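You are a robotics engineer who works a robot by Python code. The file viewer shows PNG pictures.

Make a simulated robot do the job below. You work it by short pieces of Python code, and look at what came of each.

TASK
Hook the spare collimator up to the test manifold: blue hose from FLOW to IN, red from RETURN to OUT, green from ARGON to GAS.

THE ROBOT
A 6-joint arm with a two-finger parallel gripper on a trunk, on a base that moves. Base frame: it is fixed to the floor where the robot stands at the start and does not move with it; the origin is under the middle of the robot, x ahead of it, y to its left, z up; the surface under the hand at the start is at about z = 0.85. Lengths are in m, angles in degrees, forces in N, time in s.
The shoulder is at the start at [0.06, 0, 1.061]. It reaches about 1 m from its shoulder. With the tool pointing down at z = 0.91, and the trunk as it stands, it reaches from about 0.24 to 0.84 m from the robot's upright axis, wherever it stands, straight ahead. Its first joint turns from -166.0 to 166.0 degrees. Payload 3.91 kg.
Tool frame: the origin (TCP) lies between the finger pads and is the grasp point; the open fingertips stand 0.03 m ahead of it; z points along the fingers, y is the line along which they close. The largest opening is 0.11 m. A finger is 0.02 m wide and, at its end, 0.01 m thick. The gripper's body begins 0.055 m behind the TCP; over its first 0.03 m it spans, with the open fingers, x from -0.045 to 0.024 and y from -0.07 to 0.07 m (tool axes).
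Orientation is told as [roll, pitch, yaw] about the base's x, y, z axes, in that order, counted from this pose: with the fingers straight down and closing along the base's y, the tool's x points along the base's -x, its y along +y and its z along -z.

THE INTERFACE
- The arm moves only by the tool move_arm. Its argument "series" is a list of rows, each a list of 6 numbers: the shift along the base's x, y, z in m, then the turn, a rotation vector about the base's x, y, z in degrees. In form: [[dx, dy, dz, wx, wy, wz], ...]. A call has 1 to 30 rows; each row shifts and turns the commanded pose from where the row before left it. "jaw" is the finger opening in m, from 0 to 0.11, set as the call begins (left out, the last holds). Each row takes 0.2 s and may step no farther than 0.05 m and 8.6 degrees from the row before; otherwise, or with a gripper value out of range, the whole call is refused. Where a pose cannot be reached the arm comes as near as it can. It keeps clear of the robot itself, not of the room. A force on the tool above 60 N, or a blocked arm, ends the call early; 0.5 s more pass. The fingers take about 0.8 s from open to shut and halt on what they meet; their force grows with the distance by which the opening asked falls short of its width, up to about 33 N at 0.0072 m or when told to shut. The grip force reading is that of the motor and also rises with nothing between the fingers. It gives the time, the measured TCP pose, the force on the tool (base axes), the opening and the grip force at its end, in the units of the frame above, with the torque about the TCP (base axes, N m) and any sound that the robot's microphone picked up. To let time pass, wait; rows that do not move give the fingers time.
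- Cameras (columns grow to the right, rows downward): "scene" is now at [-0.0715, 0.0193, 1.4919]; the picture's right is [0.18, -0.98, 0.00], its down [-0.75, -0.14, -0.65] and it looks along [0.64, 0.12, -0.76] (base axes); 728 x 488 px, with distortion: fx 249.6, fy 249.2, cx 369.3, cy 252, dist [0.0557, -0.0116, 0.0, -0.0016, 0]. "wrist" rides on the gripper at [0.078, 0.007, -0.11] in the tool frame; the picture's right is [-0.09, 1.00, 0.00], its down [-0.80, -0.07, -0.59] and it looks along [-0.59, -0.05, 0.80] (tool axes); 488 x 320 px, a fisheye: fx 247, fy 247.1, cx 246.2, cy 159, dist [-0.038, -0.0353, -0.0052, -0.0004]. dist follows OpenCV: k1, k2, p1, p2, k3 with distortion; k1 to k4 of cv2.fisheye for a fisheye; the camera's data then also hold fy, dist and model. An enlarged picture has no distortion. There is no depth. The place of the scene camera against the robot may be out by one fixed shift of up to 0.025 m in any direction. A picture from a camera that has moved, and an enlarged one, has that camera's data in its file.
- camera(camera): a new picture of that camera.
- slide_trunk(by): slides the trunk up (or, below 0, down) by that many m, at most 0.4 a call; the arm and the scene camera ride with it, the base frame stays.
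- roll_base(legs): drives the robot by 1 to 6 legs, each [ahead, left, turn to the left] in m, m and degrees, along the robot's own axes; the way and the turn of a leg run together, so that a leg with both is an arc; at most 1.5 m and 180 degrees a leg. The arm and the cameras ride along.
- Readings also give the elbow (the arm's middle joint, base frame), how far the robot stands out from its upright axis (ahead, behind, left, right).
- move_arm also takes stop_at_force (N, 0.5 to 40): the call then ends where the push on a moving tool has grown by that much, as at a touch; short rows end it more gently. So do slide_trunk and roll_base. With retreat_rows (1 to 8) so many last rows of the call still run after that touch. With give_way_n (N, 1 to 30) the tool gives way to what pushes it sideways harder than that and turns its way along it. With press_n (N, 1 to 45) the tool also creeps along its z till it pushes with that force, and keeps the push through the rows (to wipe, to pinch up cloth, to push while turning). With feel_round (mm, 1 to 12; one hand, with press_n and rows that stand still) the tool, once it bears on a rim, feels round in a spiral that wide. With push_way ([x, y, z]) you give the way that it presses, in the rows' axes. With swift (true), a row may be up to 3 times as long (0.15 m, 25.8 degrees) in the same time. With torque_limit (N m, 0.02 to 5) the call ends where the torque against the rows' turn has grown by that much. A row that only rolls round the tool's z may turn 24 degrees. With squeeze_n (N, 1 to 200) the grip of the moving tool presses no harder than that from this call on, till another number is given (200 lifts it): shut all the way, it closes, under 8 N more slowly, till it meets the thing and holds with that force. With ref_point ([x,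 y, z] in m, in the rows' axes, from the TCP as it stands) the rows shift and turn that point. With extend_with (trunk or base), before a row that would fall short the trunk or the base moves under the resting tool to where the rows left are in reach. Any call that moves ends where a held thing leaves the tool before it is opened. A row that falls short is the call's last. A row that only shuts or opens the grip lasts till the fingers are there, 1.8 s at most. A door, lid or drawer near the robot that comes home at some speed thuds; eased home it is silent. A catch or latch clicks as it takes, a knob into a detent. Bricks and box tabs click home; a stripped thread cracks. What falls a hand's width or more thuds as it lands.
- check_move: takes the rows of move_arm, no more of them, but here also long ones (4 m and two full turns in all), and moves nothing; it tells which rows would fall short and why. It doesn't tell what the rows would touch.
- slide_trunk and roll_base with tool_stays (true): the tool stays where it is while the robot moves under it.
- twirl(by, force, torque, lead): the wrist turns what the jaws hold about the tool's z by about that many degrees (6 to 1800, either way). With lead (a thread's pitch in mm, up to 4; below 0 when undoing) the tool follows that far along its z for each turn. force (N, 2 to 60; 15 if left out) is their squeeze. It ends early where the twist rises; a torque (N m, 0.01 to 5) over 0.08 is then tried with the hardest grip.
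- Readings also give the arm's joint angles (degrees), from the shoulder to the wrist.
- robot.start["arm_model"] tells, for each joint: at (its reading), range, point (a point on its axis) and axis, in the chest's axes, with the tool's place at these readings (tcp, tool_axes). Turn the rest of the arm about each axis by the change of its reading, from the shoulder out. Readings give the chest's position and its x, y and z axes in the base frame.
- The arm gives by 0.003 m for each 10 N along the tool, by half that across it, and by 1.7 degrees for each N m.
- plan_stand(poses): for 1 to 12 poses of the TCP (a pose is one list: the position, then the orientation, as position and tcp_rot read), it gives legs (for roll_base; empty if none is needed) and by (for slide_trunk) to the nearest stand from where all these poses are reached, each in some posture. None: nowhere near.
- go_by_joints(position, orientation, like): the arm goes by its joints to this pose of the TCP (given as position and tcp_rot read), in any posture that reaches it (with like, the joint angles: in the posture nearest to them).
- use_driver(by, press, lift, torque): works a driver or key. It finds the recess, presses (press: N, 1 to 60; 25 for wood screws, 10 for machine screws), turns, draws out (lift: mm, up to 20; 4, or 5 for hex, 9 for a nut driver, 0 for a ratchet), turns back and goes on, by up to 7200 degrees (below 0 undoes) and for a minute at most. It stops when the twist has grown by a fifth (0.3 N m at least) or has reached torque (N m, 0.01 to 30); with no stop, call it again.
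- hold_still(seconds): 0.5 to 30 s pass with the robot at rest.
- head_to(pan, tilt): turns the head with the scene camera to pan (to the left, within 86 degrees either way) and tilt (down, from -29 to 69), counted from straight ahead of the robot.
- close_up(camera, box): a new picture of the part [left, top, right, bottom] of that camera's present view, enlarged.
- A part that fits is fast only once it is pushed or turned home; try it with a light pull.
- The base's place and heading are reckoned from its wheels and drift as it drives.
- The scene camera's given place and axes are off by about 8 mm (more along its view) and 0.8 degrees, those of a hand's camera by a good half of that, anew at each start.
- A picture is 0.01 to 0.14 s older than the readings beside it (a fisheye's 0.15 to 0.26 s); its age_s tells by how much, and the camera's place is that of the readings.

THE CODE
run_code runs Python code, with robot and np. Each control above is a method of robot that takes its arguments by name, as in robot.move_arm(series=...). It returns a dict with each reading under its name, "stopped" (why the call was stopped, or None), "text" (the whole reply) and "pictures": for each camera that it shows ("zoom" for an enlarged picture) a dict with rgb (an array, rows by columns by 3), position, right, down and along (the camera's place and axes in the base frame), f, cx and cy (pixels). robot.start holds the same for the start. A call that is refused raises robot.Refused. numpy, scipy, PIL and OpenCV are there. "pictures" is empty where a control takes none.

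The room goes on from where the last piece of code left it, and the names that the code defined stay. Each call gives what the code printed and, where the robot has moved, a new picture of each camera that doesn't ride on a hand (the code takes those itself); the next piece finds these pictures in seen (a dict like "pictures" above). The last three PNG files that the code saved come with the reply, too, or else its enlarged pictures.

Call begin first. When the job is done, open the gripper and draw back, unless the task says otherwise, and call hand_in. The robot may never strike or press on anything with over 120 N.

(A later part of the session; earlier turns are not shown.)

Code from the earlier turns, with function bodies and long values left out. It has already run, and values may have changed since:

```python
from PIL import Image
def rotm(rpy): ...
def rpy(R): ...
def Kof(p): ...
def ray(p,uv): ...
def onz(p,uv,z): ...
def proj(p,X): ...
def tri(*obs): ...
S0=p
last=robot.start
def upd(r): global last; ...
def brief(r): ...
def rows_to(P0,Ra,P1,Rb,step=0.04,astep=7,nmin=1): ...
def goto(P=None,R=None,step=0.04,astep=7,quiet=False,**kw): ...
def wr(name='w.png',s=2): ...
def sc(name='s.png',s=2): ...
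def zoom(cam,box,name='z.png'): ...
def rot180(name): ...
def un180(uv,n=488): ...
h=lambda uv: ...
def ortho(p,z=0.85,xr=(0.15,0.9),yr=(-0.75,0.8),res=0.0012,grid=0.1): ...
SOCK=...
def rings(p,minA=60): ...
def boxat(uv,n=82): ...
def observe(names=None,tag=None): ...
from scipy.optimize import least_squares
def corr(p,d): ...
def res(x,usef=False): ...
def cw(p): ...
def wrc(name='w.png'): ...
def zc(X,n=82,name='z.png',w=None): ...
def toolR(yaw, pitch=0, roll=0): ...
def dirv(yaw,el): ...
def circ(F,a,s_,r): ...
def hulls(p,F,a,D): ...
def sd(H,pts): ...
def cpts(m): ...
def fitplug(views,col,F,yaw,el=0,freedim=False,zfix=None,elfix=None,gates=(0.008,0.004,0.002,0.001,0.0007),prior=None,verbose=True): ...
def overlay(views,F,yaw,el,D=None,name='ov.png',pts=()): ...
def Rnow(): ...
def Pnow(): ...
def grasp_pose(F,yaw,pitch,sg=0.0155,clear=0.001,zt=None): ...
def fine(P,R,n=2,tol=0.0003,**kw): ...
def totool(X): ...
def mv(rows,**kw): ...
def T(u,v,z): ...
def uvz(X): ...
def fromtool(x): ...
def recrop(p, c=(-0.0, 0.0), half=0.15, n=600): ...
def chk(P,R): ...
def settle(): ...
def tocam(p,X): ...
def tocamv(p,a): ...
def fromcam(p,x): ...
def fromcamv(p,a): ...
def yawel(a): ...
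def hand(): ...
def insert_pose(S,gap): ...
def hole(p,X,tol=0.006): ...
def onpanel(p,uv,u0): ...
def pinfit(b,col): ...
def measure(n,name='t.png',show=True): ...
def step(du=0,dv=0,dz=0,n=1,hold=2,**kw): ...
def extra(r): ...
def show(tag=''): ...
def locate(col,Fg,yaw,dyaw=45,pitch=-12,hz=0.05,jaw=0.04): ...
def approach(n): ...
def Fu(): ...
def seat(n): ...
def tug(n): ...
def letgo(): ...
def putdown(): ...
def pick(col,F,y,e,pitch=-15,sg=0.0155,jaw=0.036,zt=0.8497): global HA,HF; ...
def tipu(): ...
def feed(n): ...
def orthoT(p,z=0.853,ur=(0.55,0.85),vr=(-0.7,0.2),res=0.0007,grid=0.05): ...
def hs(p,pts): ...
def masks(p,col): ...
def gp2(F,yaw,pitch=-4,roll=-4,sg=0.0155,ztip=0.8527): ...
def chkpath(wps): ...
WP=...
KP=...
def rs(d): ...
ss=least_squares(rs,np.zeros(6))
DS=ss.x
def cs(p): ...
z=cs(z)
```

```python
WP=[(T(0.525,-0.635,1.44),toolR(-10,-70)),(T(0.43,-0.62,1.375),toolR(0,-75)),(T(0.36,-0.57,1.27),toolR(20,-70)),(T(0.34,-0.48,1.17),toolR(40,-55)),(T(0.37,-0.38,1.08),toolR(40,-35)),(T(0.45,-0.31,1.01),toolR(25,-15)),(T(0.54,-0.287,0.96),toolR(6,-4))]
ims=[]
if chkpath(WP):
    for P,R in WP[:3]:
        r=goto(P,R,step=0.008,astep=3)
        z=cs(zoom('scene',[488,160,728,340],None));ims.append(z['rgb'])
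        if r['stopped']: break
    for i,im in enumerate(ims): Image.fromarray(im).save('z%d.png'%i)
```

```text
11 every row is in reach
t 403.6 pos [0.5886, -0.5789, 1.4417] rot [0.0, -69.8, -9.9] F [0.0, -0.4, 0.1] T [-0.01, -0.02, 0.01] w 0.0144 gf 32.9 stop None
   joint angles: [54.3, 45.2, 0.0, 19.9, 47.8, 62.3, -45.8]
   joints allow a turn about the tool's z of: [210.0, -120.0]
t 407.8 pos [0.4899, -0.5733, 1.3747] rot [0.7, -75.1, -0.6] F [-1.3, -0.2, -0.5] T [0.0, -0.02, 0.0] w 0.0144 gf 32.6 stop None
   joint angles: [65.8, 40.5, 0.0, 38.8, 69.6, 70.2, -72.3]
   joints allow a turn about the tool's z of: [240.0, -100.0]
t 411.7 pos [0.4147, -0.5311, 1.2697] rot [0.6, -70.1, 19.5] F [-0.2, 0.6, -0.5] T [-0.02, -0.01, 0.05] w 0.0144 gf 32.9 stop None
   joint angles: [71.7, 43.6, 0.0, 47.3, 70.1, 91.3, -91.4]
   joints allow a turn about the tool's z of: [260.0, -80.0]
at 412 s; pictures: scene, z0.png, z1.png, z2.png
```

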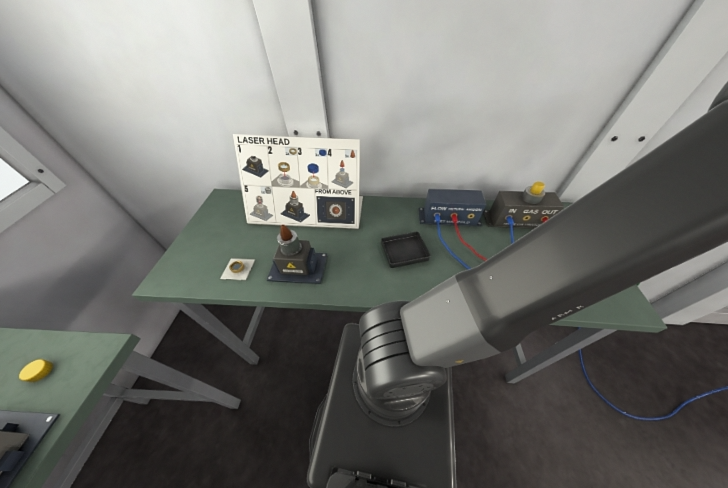

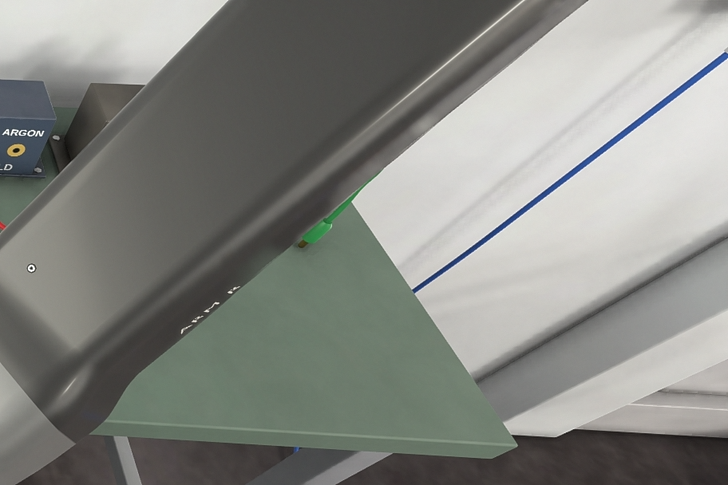

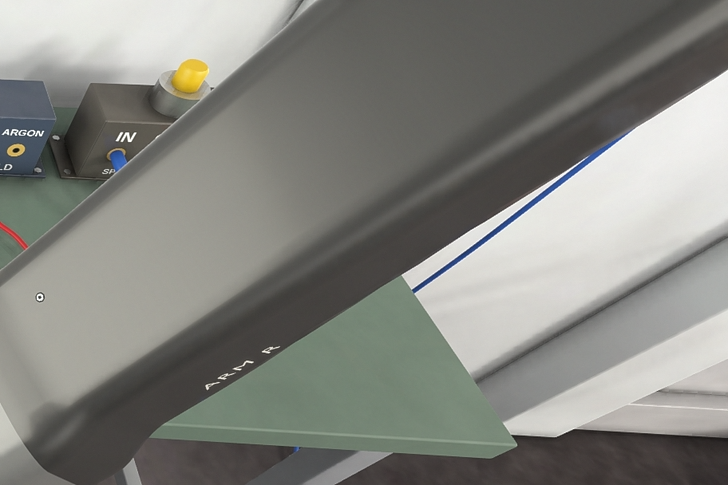

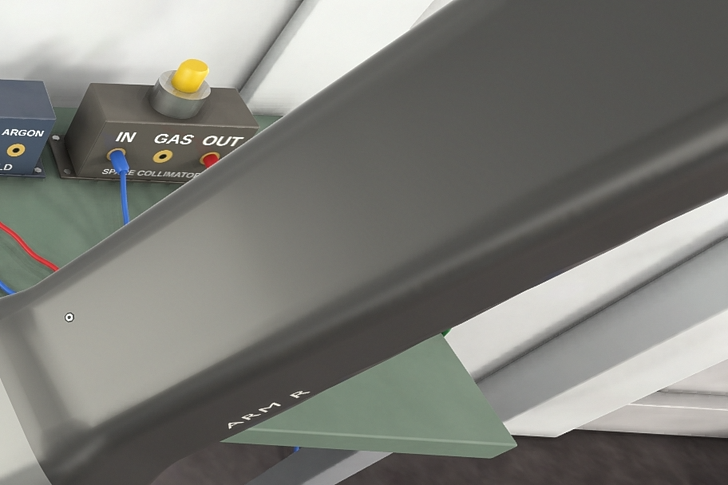

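```python
for zz in (0.86,0.95,1.05): print(uvz(onz(z,(446,333),zz)))
r=goto(*WP[3],step=0.008,astep=3)
z=cs(zoom('scene',[488,160,728,340],'z0.png'));w=wrc()
```

```text
[ 0.4    -0.7462  0.86  ]
[ 0.3325 -0.6397  0.95  ]
[ 0.2575 -0.5215  1.05  ]
t 418.6 pos [0.3882, -0.4421, 1.1693] rot [-0.8, -54.8, 40.5] F [0.4, -0.5, -0.1] T [0.0, 0.03, 0.03] w 0.0144 gf 33.1 stop None
   joint angles: [66.0, 41.9, 0.0, 60.4, 52.1, 95.2, -109.7]
   joints allow a turn about the tool's z of: [280.0, -60.0]
at 419 s; pictures: scene, z0.png, w.png
```

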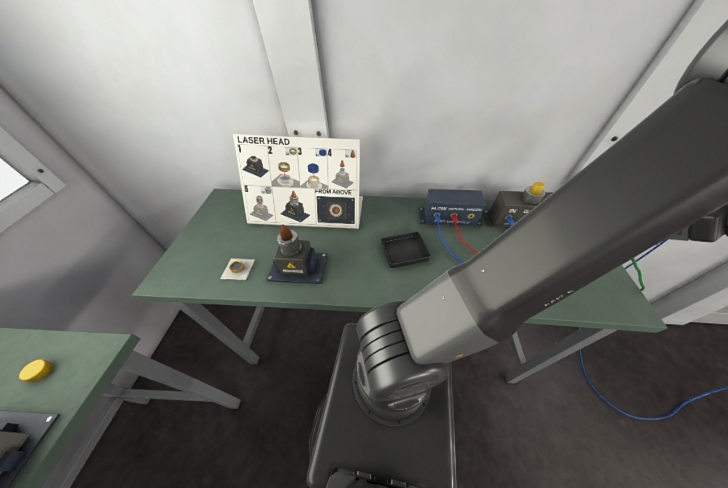

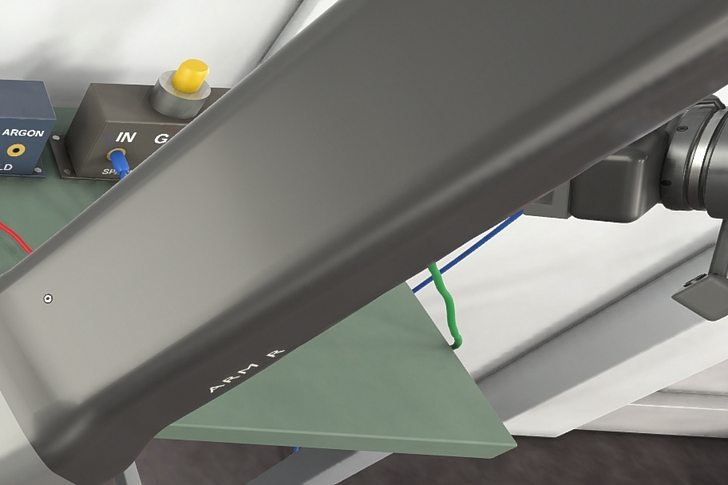

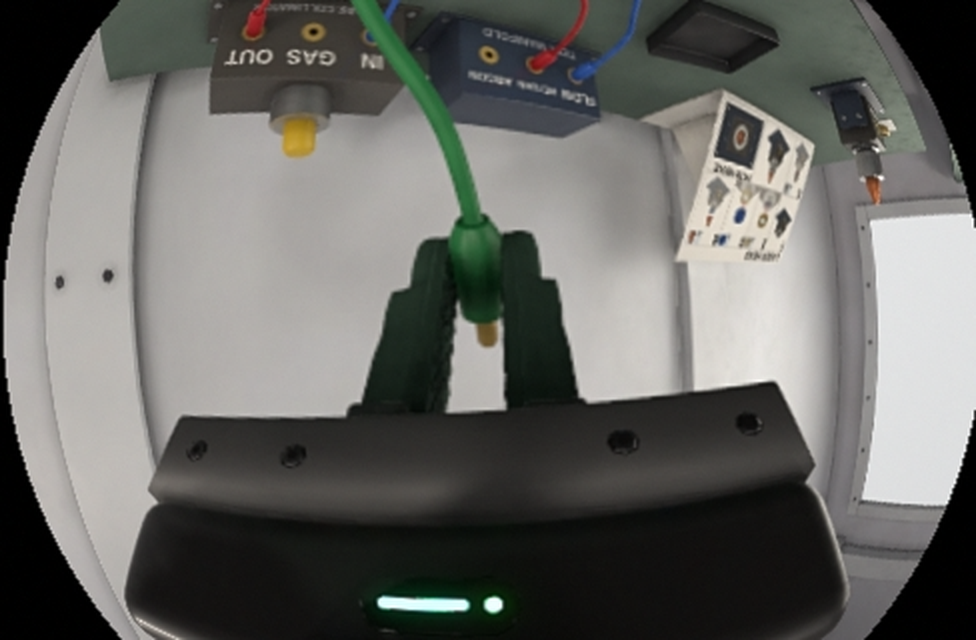

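```python
WP=[(T(0.37,-0.56,1.28),toolR(25,-55)),(T(0.39,-0.62,1.40),toolR(10,-60)),(T(0.40,-0.62,1.46),toolR(10,-60)),(T(0.38,-0.52,1.44),toolR(20,-55))]
if chkpath(WP):
    for i,(P,R) in enumerate(WP):
        r=goto(P,R,step=0.006,astep=3,stop_at_force=3)
        print(extra(r))
        z=cs(zoom('scene',[488,160,728,340],'z%d.png'%i))
        if r['stopped']: break
```

```text
6 every row is in reach
t 426.6 pos [0.4239, -0.5187, 1.2798] rot [0.4, -55.1, 24.6] F [0.7, 0.2, -0.5] T [0.01, 0.02, -0.02] w 0.0144 gf 33.2 stop None
   joint angles: [66.9, 42.6, 0.0, 41.1, 55.4, 95.2, -85.7]
   joints allow a turn about the tool's z of: [250.0, -80.0]
[]
t 433.0 pos [0.4516, -0.579, 1.3997] rot [-0.3, -59.8, 10.5] F [-0.3, 0.2, 0.3] T [0.01, 0.02, 0.0] w 0.0144 gf 33.0 stop None
   joint angles: [67.2, 45.6, 0.0, 19.7, 57.5, 92.1, -62.7]
   joints allow a turn about the tool's z of: [230.0, -110.0]
[]
t 436.3 pos [0.4608, -0.5775, 1.46] rot [-0.2, -60.2, 10.3] F [-0.1, -0.3, -0.2] T [0.01, 0.03, -0.02] w 0.0144 gf 32.5 stop None
   joint angles: [66.6, 49.2, 0.0, 3.8, 58.5, 98.0, -51.8]
   joints allow a turn about the tool's z of: [220.0, -120.0]
[]
t 441.5 pos [0.4298, -0.4781, 1.4401] rot [0.1, -55.1, 19.6] F [-0.3, -0.7, -0.9] T [-0.03, 0.0, -0.01] w 0.0144 gf 32.5 stop None
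   joint angles: [64.7, 34.4, 0.0, 29.8, 56.1, 100.2, -65.6]
   joints allow a turn about the tool's z of: [230.0, -100.0]
[]
at 442 s; pictures: scene, z1.png, z2.png, z3.png
```

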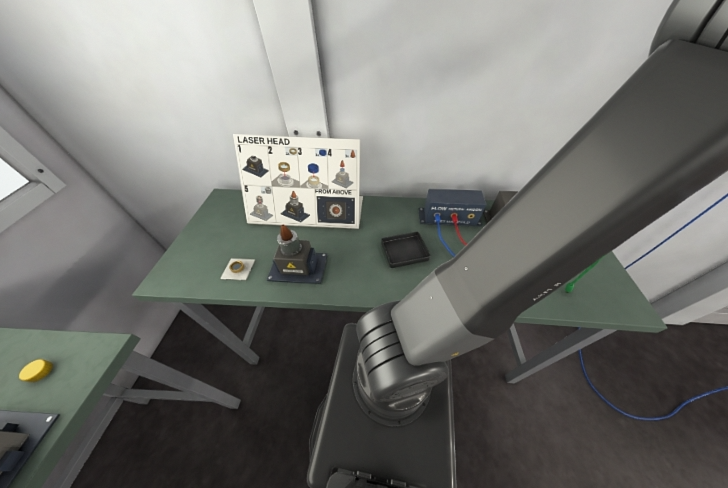

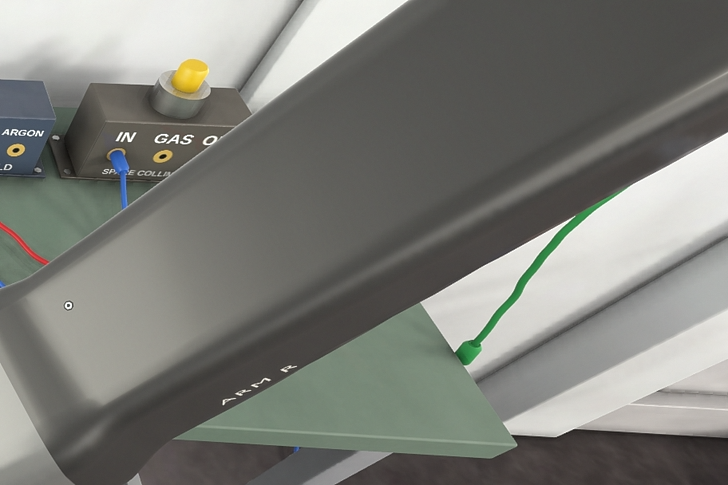

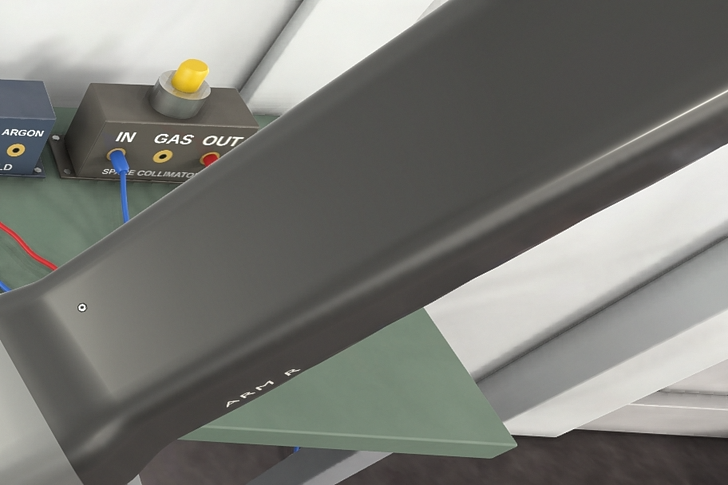

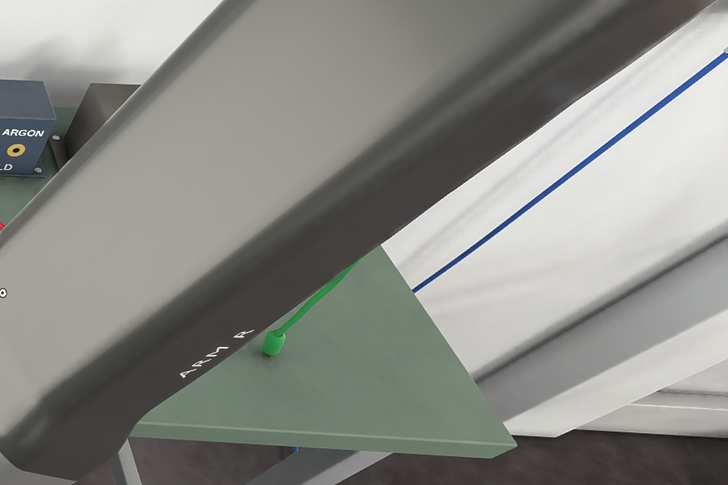

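```python
print(uvz(onz(z,(268,360),0.853)))
WP=[(T(0.365,-0.39,1.405),toolR(35,-50)),(T(0.355,-0.21,1.305),toolR(55,-42)),(T(0.345,-0.09,1.19),toolR(75,-32)),(T(0.34,0.0,1.04),toolR(90,-18)),(T(0.335,0.035,0.92),toolR(96,-4))]
if chkpath(WP):
    for i,(P,R) in enumerate(WP[:4]):
        r=goto(P,R,step=0.008,astep=3)
        z=cs(zoom('scene',[428,160,688,340],'z%d.png'%i))
        if r['stopped']: break
```

```text
[ 0.3503 -0.5328  0.853 ]
10 every row is in reach
t 448.9 pos [0.4029, -0.3513, 1.4031] rot [0.3, -50.0, 35.2] F [-0.4, -0.9, -1.4] T [-0.01, -0.01, -0.02] w 0.0144 gf 32.6 stop None
   joint angles: [59.3, 21.8, 0.0, 51.3, 51.9, 104.3, -79.7]
   joints allow a turn about the tool's z of: [250.0, -90.0]
t 455.7 pos [0.3738, -0.1704, 1.3054] rot [0.0, -42.0, 54.8] F [-0.6, 1.1, -0.1] T [0.05, 0.01, -0.04] w 0.0144 gf 33.1 stop None
   joint angles: [42.7, 6.9, 0.0, 82.0, 41.8, 95.8, -94.8]
   joints allow a turn about the tool's z of: [260.0, -70.0]
t 460.4 pos [0.3523, -0.0549, 1.189] rot [-0.3, -32.3, 75.2] F [0.5, -0.1, -0.7] T [0.01, 0.0, 0.02] w 0.0144 gf 33.2 stop None
   joint angles: [21.1, 4.1, 0.0, 101.8, 32.7, 79.6, -103.9]
   joints allow a turn about the tool's z of: [270.0, -60.0]
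t 465.1 pos [0.3396, 0.0349, 1.0394] rot [-0.1, -17.8, 90.1] F [-0.6, 0.1, -0.2] T [0.06, -0.02, 0.02] w 0.0144 gf 33.2 stop None
   joint angles: [-6.6, 15.4, 0.0, 118.1, 24.5, 47.0, -100.4]
   joints allow a turn about the tool's z of: [270.0, -70.0]
at 465 s; pictures: scene, z1.png, z2.png, z3.png
```

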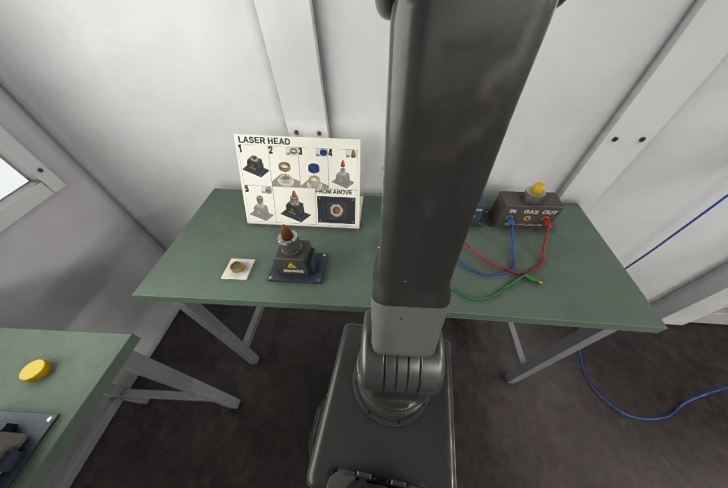

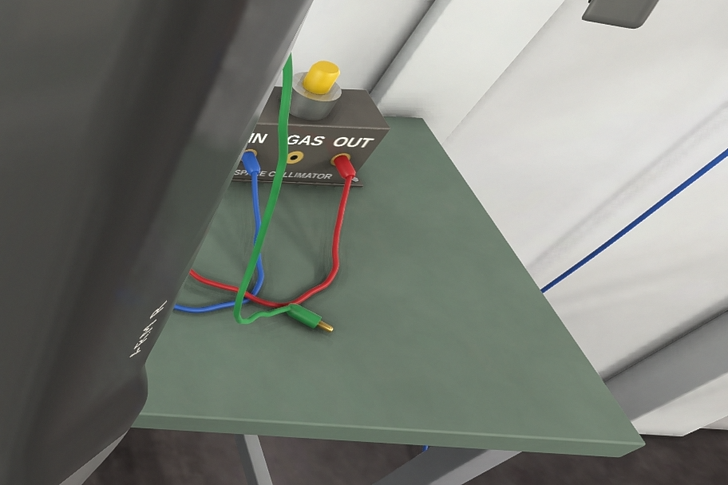

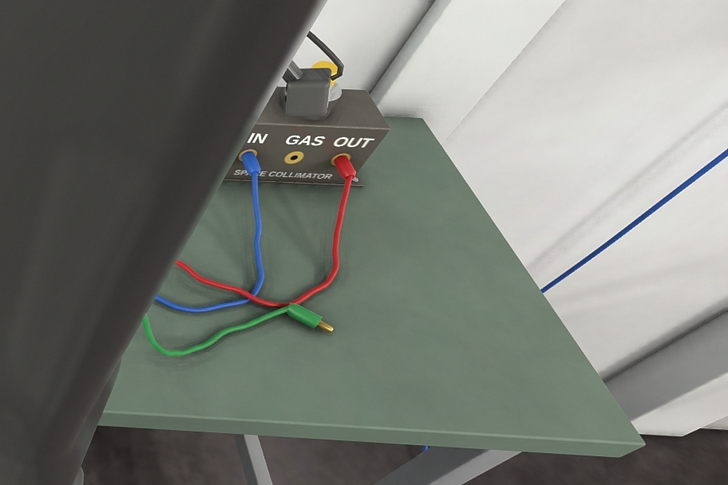

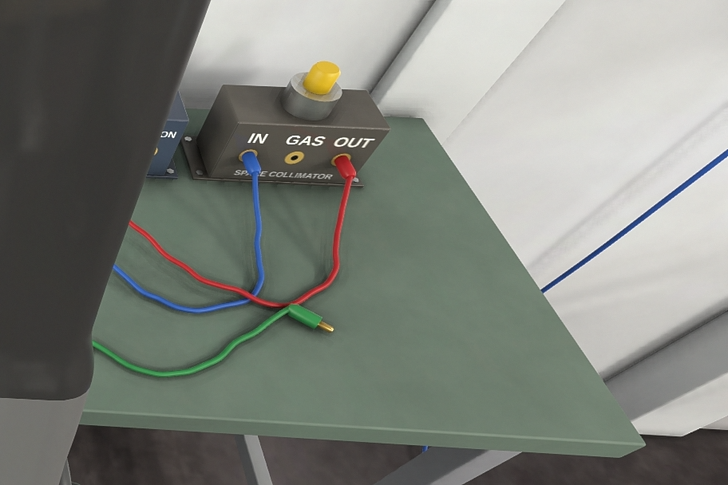

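```python
r=upd(robot.slide_trunk(by=-0.15,tool_stays=True));print(r['chest position'],r['position'])
WP=[(T(0.33,0.07,0.97),toolR(96,-10)),(T(0.325,0.115,0.905),toolR(96,-4))]
if chkpath(WP):
    for i,(P,R) in enumerate(WP):
        r=goto(P,R,step=0.008,astep=3)
z=cs(zoom('scene',[400,160,660,340],'z0.png'));w=wrc()
```

```text
[0.0005, 0.0003, 0.9631] [0.3389, 0.0348, 1.0407]
2 every row is in reach
t 470.9 pos [0.3213, 0.1027, 0.9701] rot [0.1, -10.2, 95.6] F [-1.4, 0.1, -0.5] T [-0.03, -0.02, -0.03] w 0.0144 gf 32.8 stop None
   joint angles: [-27.6, 3.6, 0.0, 114.2, 11.1, 58.9, -73.4]
   joints allow a turn about the tool's z of: [240.0, -90.0]
t 473.4 pos [0.312, 0.1495, 0.9042] rot [0.3, -4.1, 96.0] F [0.2, -0.4, 0.0] T [0.0, 0.01, 0.01] w 0.0144 gf 33.2 stop None
   joint angles: [-40.7, 13.3, 0.0, 118.9, 4.9, 45.7, -58.7]
   joints allow a turn about the tool's z of: [230.0, -110.0]
at 473 s; pictures: scene, z0.png, w.png
```

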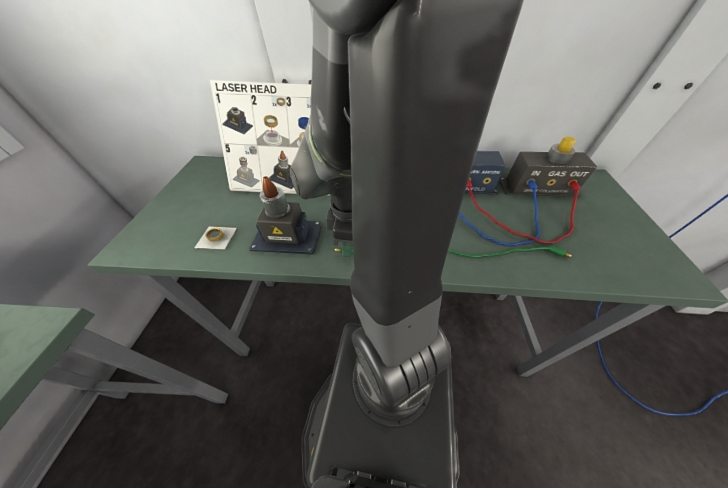

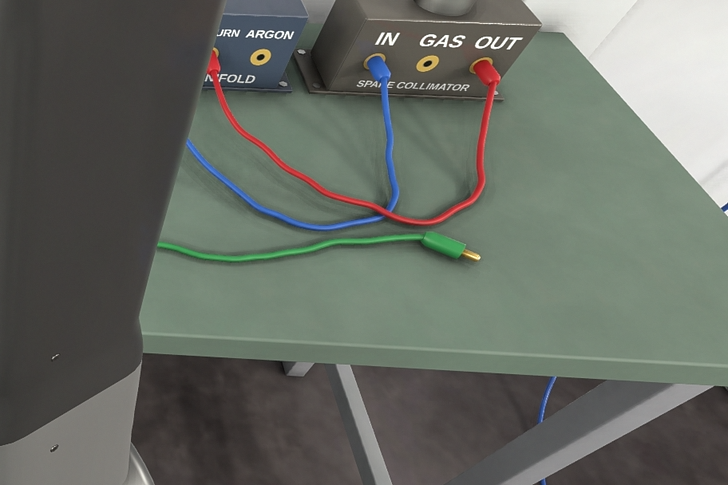

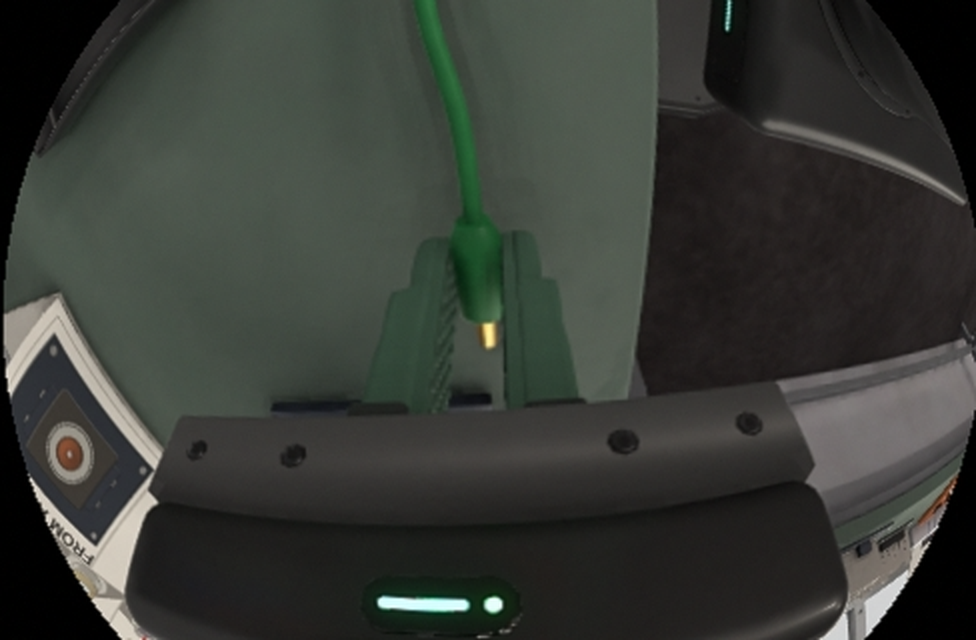

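```python
putdown()
goto(T(0.36,-0.05,1.05),toolR(60,0))
goto(T(0.35,-0.38,1.03),toolR(-50,0),jaw=0.08);settle()
w=wrc();orthoT(w,z=0.858,ur=(0.22,0.6),vr=(-0.7,-0.2),res=0.0005).save('o.png')
```

```text
t 476.5 pos [0.3122, 0.1495, 0.8827] rot [0.3, -4.1, 96.0] F [-0.3, -0.5, 2.3] T [-0.03, 0.0, 0.0] w 0.0144 gf 33.0 stop stopped in row 13: the force on the tool changed by as much as was asked; the commanded pose now lies on the row's line, as far along as the tool got
   joint angles: [-40.8, 16.8, 0.0, 120.3, 5.3, 40.9, -59.1]
   joints allow a turn about the tool's z of: [230.0, -110.0]
   stopped in row 13: the force on the tool changed by as much as was asked; the commanded pose now lies on the row's line, as far along as the tool got
t 480.9 pos [0.3632, -0.0137, 1.0487] rot [-0.2, 0.0, 60.0] F [-1.1, 0.3, -1.0] T [0.01, -0.02, 0.03] w 0.0355 gf 0.1 stop None
   joint angles: [-9.9, 1.4, 0.0, 103.2, -0.1, 75.3, -50.2]
   joints allow a turn about the tool's z of: [220.0, -120.0]
t 485.0 pos [0.3888, -0.3436, 1.0305] rot [0.1, -0.1, -49.7] F [0.3, -0.1, 0.3] T [-0.01, 0.01, -0.03] w 0.08 gf 0.1 stop None
   joint angles: [38.4, 24.5, 0.0, 80.0, 0.1, 75.4, 11.2]
   joints allow a turn about the tool's z of: [160.0, -180.0]
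at 486 s; pictures: scene, w.png, o.png
```

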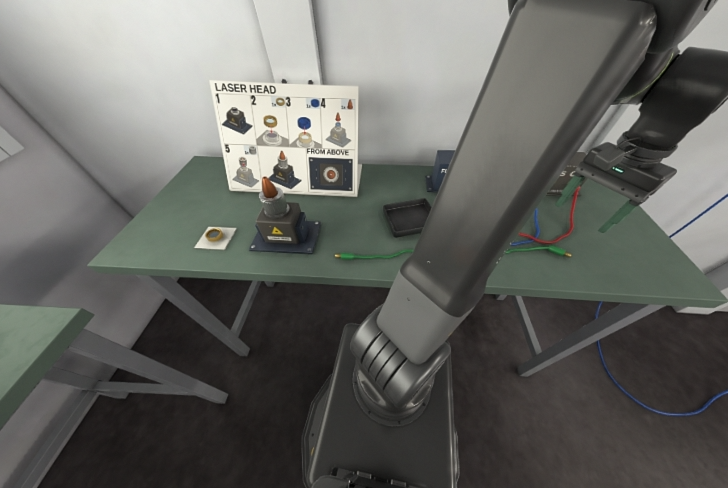

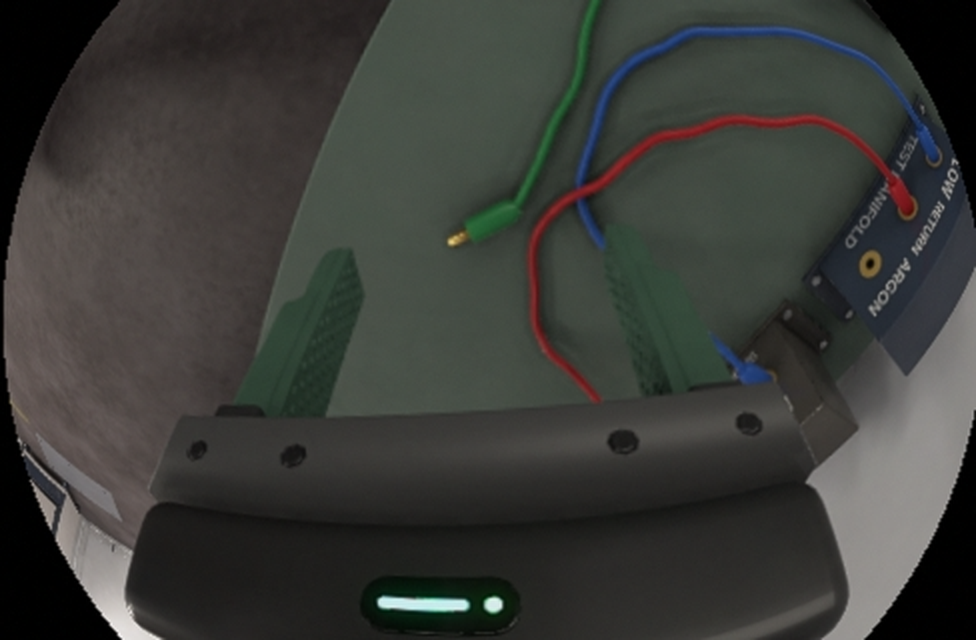

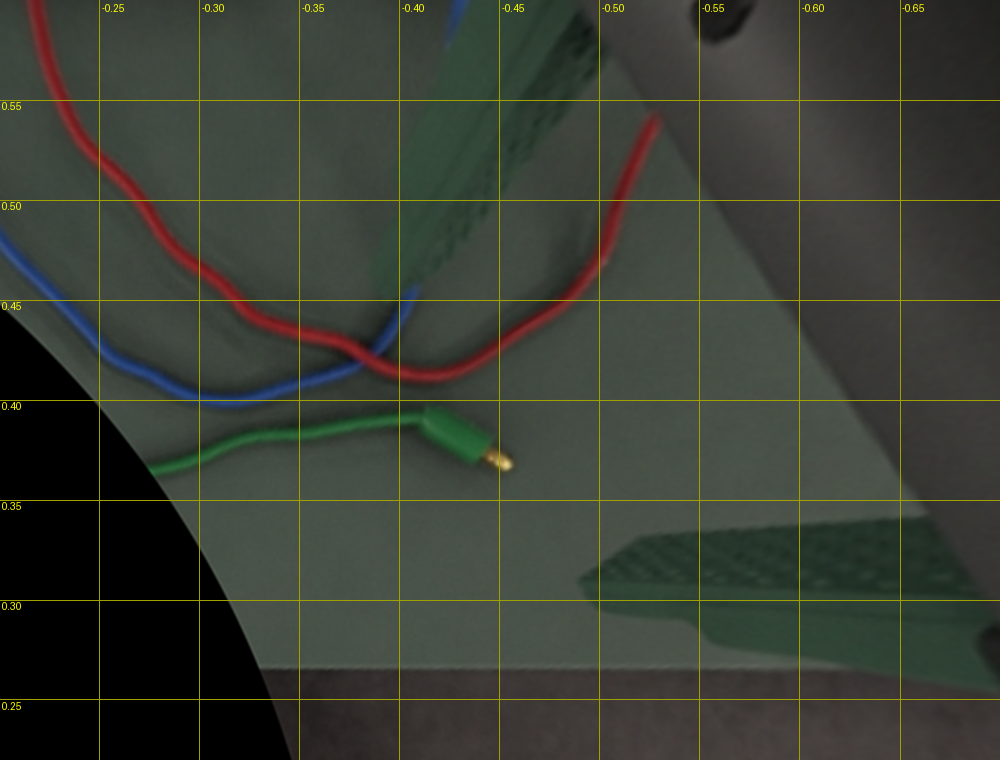

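```python
Fg=T(0.374,-0.442,0.8595)
F,y_,e_=locate('green',Fg,-111,dyaw=45,pitch=-15);w=wrc()
```

```text
F [ 0.417  -0.398   0.8602] yaw -115.3 el 0.4 rms 0.23 [(362, 115), (377, 95)] 
t 489.7 pos [0.425, -0.3812, 0.9328] rot [0.0, -14.7, -111.2] F [0.2, -0.3, -0.1] T [0.01, 0.01, -0.02] w 0.0401 gf 0.1 stop None
   mean force: [0.35, -0.01, -0.21]
   joint angles: [33.8, 35.3, 0.0, 85.4, -17.3, 57.1, 86.6]
at 490 s; pictures: scene, ov.png, w.png
```

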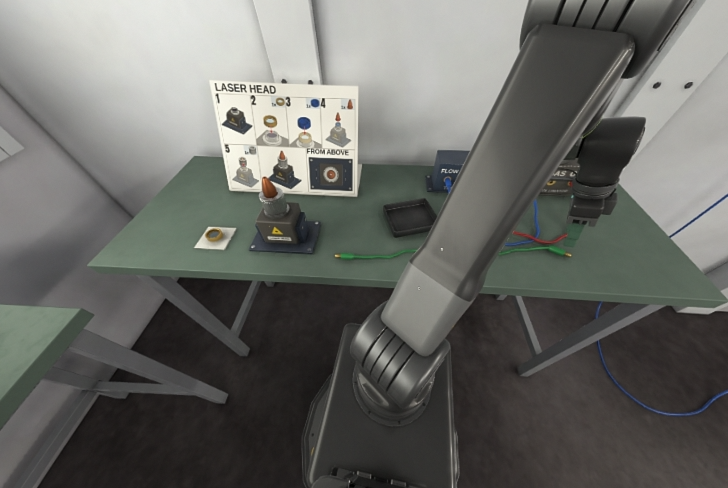

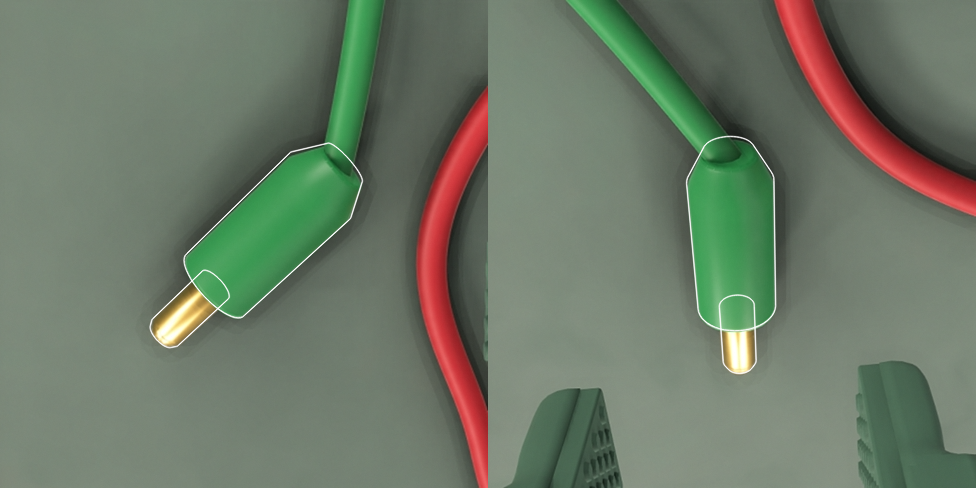

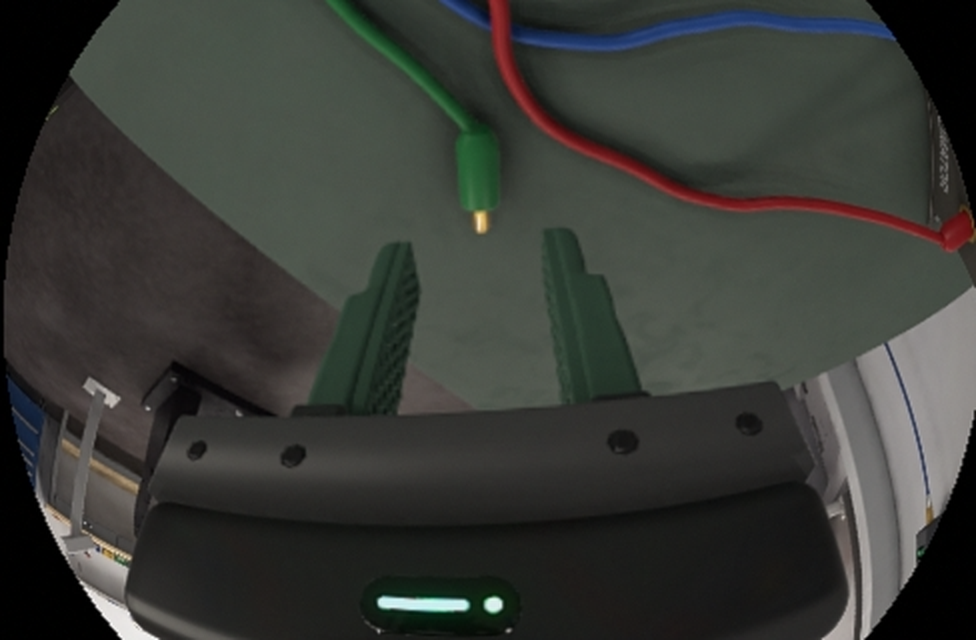

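```python
F[2]=0.8595
pick('green',F,y_,0.0,jaw=0.026);w=wrc()
```

```text
F [ 0.4174 -0.3983  0.8595] yaw -115.6 el -0.0 rms 0.13 [(322, 79)] 
t 493.8 pos [0.4262, -0.3806, 0.8811] rot [-0.2, -15.2, -115.7] F [-0.8, -0.9, 0.6] T [-0.02, -0.01, -0.02] w 0.0258 gf 0.1 stop None
   joint angles: [33.5, 40.2, 0.0, 87.7, -19.3, 51.7, 94.2]
   joints allow a turn about the tool's z of: [70.0, -260.0]
F [ 0.4161 -0.4014  0.8569] yaw -115.1 el 1.3 rms 0.17 [(369, 83)] 
before [-0.0027 -0.0062  0.1682] [0.1052 0.6309 0.7688] (array([-0.0171,  0.0003,  0.0286]), array([-0.971 ,  0.0107,  0.2391]))
0.0146 32.9 [-0.2, -0.2, 2.4]
t 496.8 pos [0.4259, -0.3791, 0.9118] rot [-0.3, -15.2, -115.7] F [-0.1, -0.1, 0.2] T [-0.02, -0.02, -0.01] w 0.0146 gf 32.7 stop None
   mean force: [-0.03, 0.18, 0.04]
   joint angles: [33.4, 37.5, 0.0, 86.1, -18.2, 55.7, 92.6]
   joints allow a turn about the tool's z of: [80.0, -260.0]
F [ 0.4111 -0.4077  0.8785] yaw -115.2 el 8.4 rms 0.25 [(181, 83)] 
after [-0.0035 -0.0068  0.1791] [0.1064 0.7233 0.6822]
(array([-0.0168, -0.0003,  0.0287]), array([-0.971 ,  0.003 ,  0.2391]))
at 497 s; pictures: scene, t.png, w.png
```

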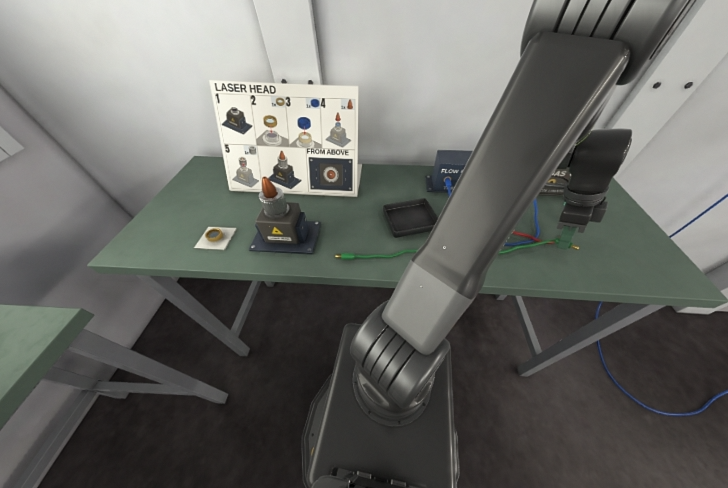

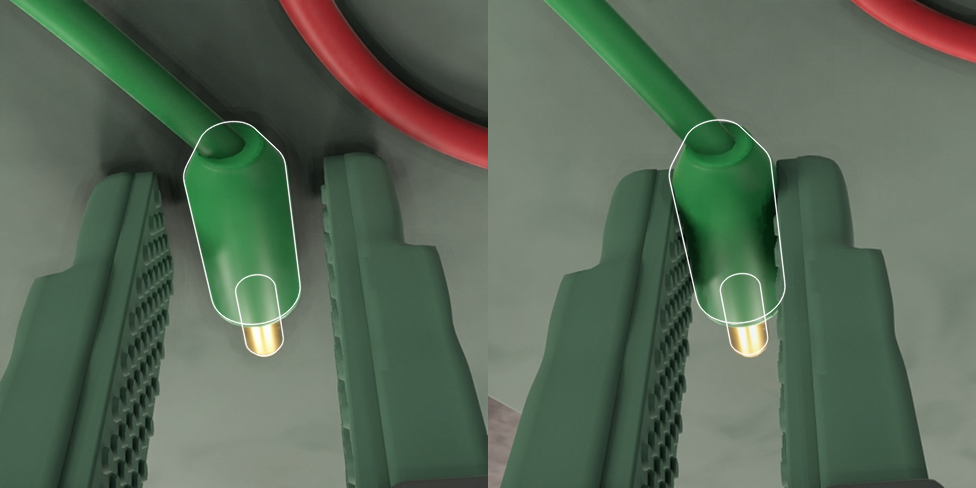

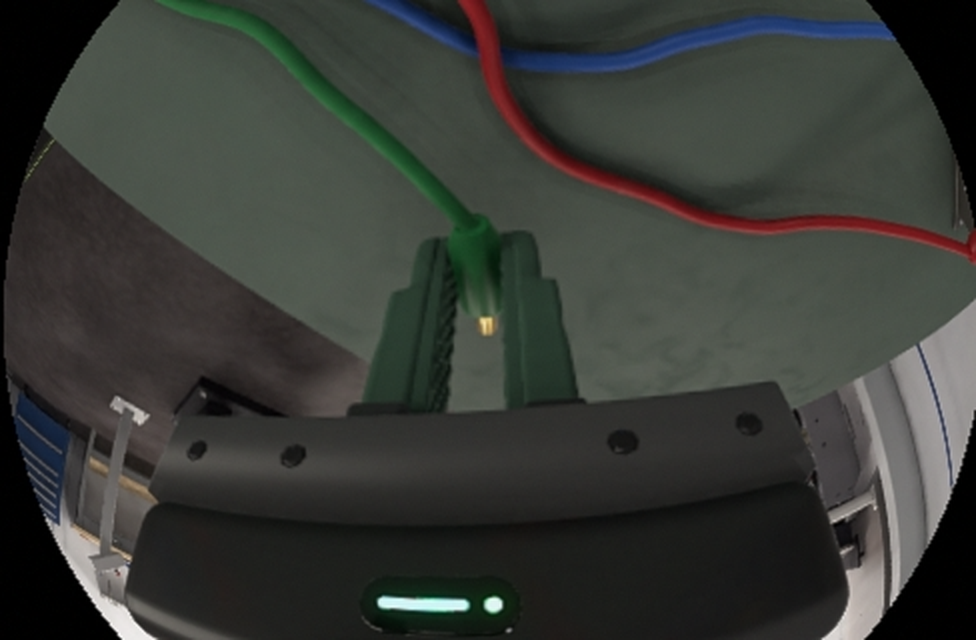

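```python
HF=np.array([-0.0028,-0.0059,0.166]);HA=np.array([0.097,0.6153,0.7824]);HA/=np.linalg.norm(HA);print(hand())
goto(T(0.37,-0.52,0.95),toolR(-84,-15),step=0.012,astep=4)
goto(T(0.40,-0.56,0.98),toolR(-55,-15),step=0.012,astep=4)
goto(T(0.47,-0.53,0.99),toolR(-20,-15),step=0.012,astep=4)
goto(T(0.535,-0.482,0.96),toolR(4,-15),step=0.012,astep=4)
tip,S=approach('GAS');w=wrc()
```

```text
(array([-0.016 ,  0.0003,  0.0267]), array([-0.9658,  0.003 ,  0.2592]))
t 499.0 pos [0.4202, -0.4786, 0.9485] rot [0.5, -15.0, -84.3] F [-0.3, -0.3, 0.4] T [-0.02, -0.01, 0.02] w 0.0146 gf 32.7 stop None
   joint angles: [43.8, 39.4, 0.0, 74.4, -11.4, 54.9, 46.1]
   joints allow a turn about the tool's z of: [120.0, -210.0]
t 501.1 pos [0.453, -0.5176, 0.9806] rot [0.2, -14.6, -54.8] F [0.1, -0.3, -0.2] T [-0.02, -0.01, 0.0] w 0.0146 gf 33.2 stop None
   joint angles: [46.3, 42.8, 0.0, 61.2, -2.3, 61.3, 9.3]
   joints allow a turn about the tool's z of: [160.0, -180.0]
t 503.9 pos [0.5206, -0.4804, 0.9893] rot [-0.1, -15.2, -20.1] F [0.7, 0.0, -0.4] T [-0.03, 0.03, 0.01] w 0.0146 gf 33.6 stop None
   joint angles: [42.3, 44.8, 0.0, 54.6, 6.2, 66.5, -24.0]
   joints allow a turn about the tool's z of: [190.0, -140.0]
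t 505.9 pos [0.5827, -0.4252, 0.9598] rot [0.2, -14.9, 4.3] F [-0.3, 0.0, 0.8] T [-0.02, -0.01, 0.0] w 0.0146 gf 32.6 stop None
   joint angles: [36.7, 48.5, 0.0, 52.0, 10.6, 68.5, -43.9]
   joints allow a turn about the tool's z of: [210.0, -120.0]
t 507.4 pos [0.6037, -0.4179, 0.9238] rot [-0.1, -15.4, 5.3] F [-0.4, 0.2, -0.4] T [0.0, 0.02, -0.02] w 0.0146 gf 33.3 stop None
   joint angles: [35.1, 51.8, 0.0, 51.9, 10.8, 64.7, -44.1]
   joints allow a turn about the tool's z of: [210.0, -120.0]
tip [ 0.5966 -0.4775  0.9017] dir [5.46 0.31] hole [ 0.6222 -0.4766  0.9031] (np.float64(0.0095), 0.737) err mm [25.56  0.9   1.4 ]
tip [ 0.612  -0.4773  0.9019] dir [5.42 0.21] hole [ 0.6222 -0.4772  0.9026] (np.float64(0.0084), 0.997) err mm [10.23  0.08  0.69]
tip [ 0.6142 -0.4762  0.9035] dir [5.5 0.3] hole [ 0.6222 -0.4762  0.9027] (np.float64(0.009), 0.877) err mm [ 7.98 -0.   -0.87]
 uvz [ 0.5783 -0.4763  0.9247] tipu -0.0054 F [-0.   0.5 -0.3] w 0.0146 []
at 511 s; pictures: scene, t1.png, t2.png, w.png
```

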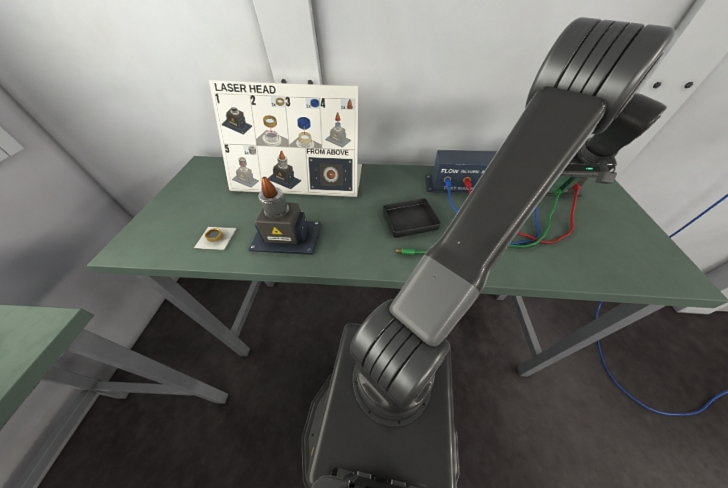

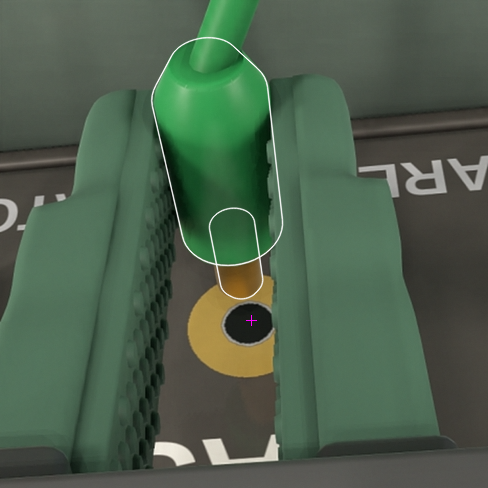

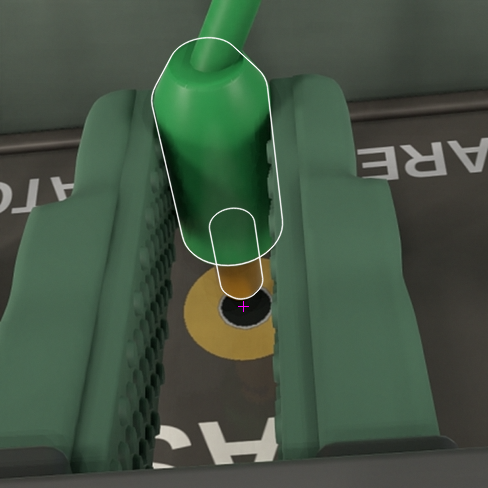

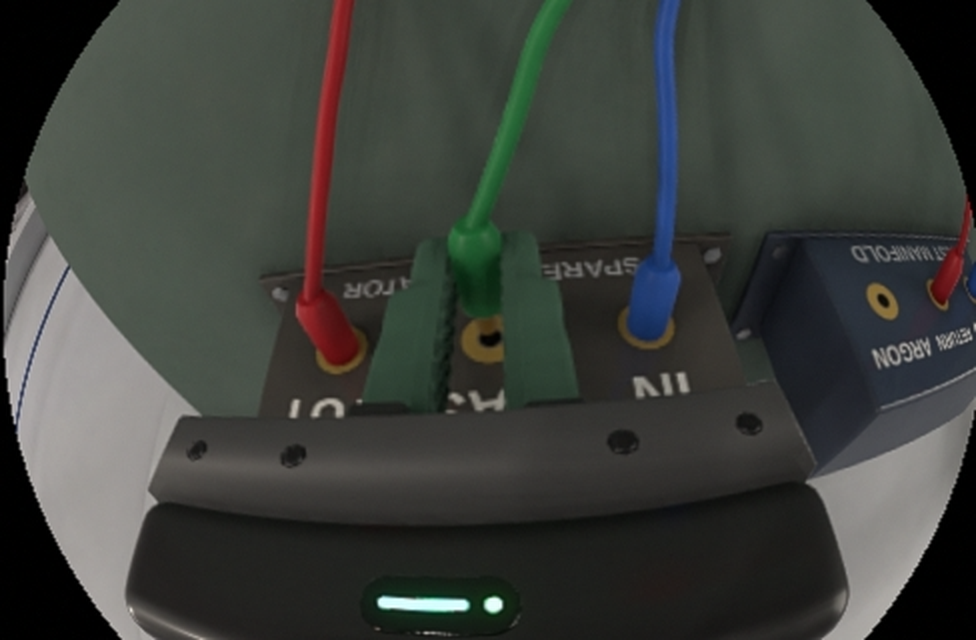

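```python
if feed('GAS'):
    if seat('GAS'): tug('GAS')
```

```text
feed uvz [ 0.5884 -0.4762  0.924 ] tipu 0.0045 F [-0.9  0.2 -2.2] w 0.0145 []
tip [ 0.6258 -0.4764  0.9024] dir [ 5.4  -0.25] hole None None err mm None
 uvz [ 0.591  -0.4754  0.9241] tipu 0.0071 F [-3.3 -0.1 -2.5] w 0.0145 []
 uvz [ 0.5932 -0.4767  0.924 ] tipu 0.0093 F [-3.9  0.5 -3.2] w 0.0145 []
 uvz [ 0.595  -0.4753  0.9227] tipu 0.0112 F [-3.3  0.7 -1.4] w 0.0145 []
 uvz [ 0.5956 -0.4759  0.9243] tipu 0.0117 F [-6.   1.3 -0.4] w 0.0145 []
 uvz [ 0.5973 -0.4762  0.9245] tipu 0.0133 F [-9.2  1.1 -0.4] w 0.0145 []
 uvz [ 0.5991 -0.476   0.924 ] tipu 0.0152 F [-10.3   2.5  -0.8] w 0.0145 []
 uvz [ 0.6011 -0.4764  0.9239] tipu 0.0172 F [-10.2   1.9  -0.6] w 0.0145 ['heard: snap']
snapped True
home uvz [ 0.6016 -0.4764  0.9239] tipu 0.0177 F [-12.6   1.7  -1.3] w 0.0145 []
tip [ 0.6395 -0.4772  0.9013] dir [ 5.69 -0.35] hole None None err mm None
back uvz [ 0.6016 -0.4764  0.9239] tipu 0.0177 F [-11.    1.2  -0.8] w 0.0145 []
back uvz [ 0.6015 -0.4764  0.9239] tipu 0.0176 F [-8.4  0.9 -0.8] w 0.0145 []
back uvz [ 0.6015 -0.4763  0.9238] tipu 0.0177 F [-5.8 -0.9 -0.2] w 0.0145 []
back uvz [ 0.6015 -0.4762  0.9237] tipu 0.0177 F [-2.8 -1.3 -0.8] w 0.0145 []
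back uvz [ 0.6014 -0.4762  0.9236] tipu 0.0177 F [ 0.3 -2.7 -0.2] w 0.0145 []
back uvz [ 0.6013 -0.4762  0.9235] tipu 0.0176 F [ 3.1 -2.5 -0.4] w 0.0145 []
tip [ 0.6398 -0.4763  0.901 ] dir [5.51 0.4 ] hole None None err mm None
relax uvz [ 0.6013 -0.4762  0.9235] tipu 0.0176 F [ 2.  -2.6 -0.1] w 0.0145 []
relax uvz [ 0.6014 -0.4762  0.9236] tipu 0.0176 F [-2.2 -2.2 -0.3] w 0.0145 []
at 530 s; pictures: scene, t0.png, t1.png, t2.png
```

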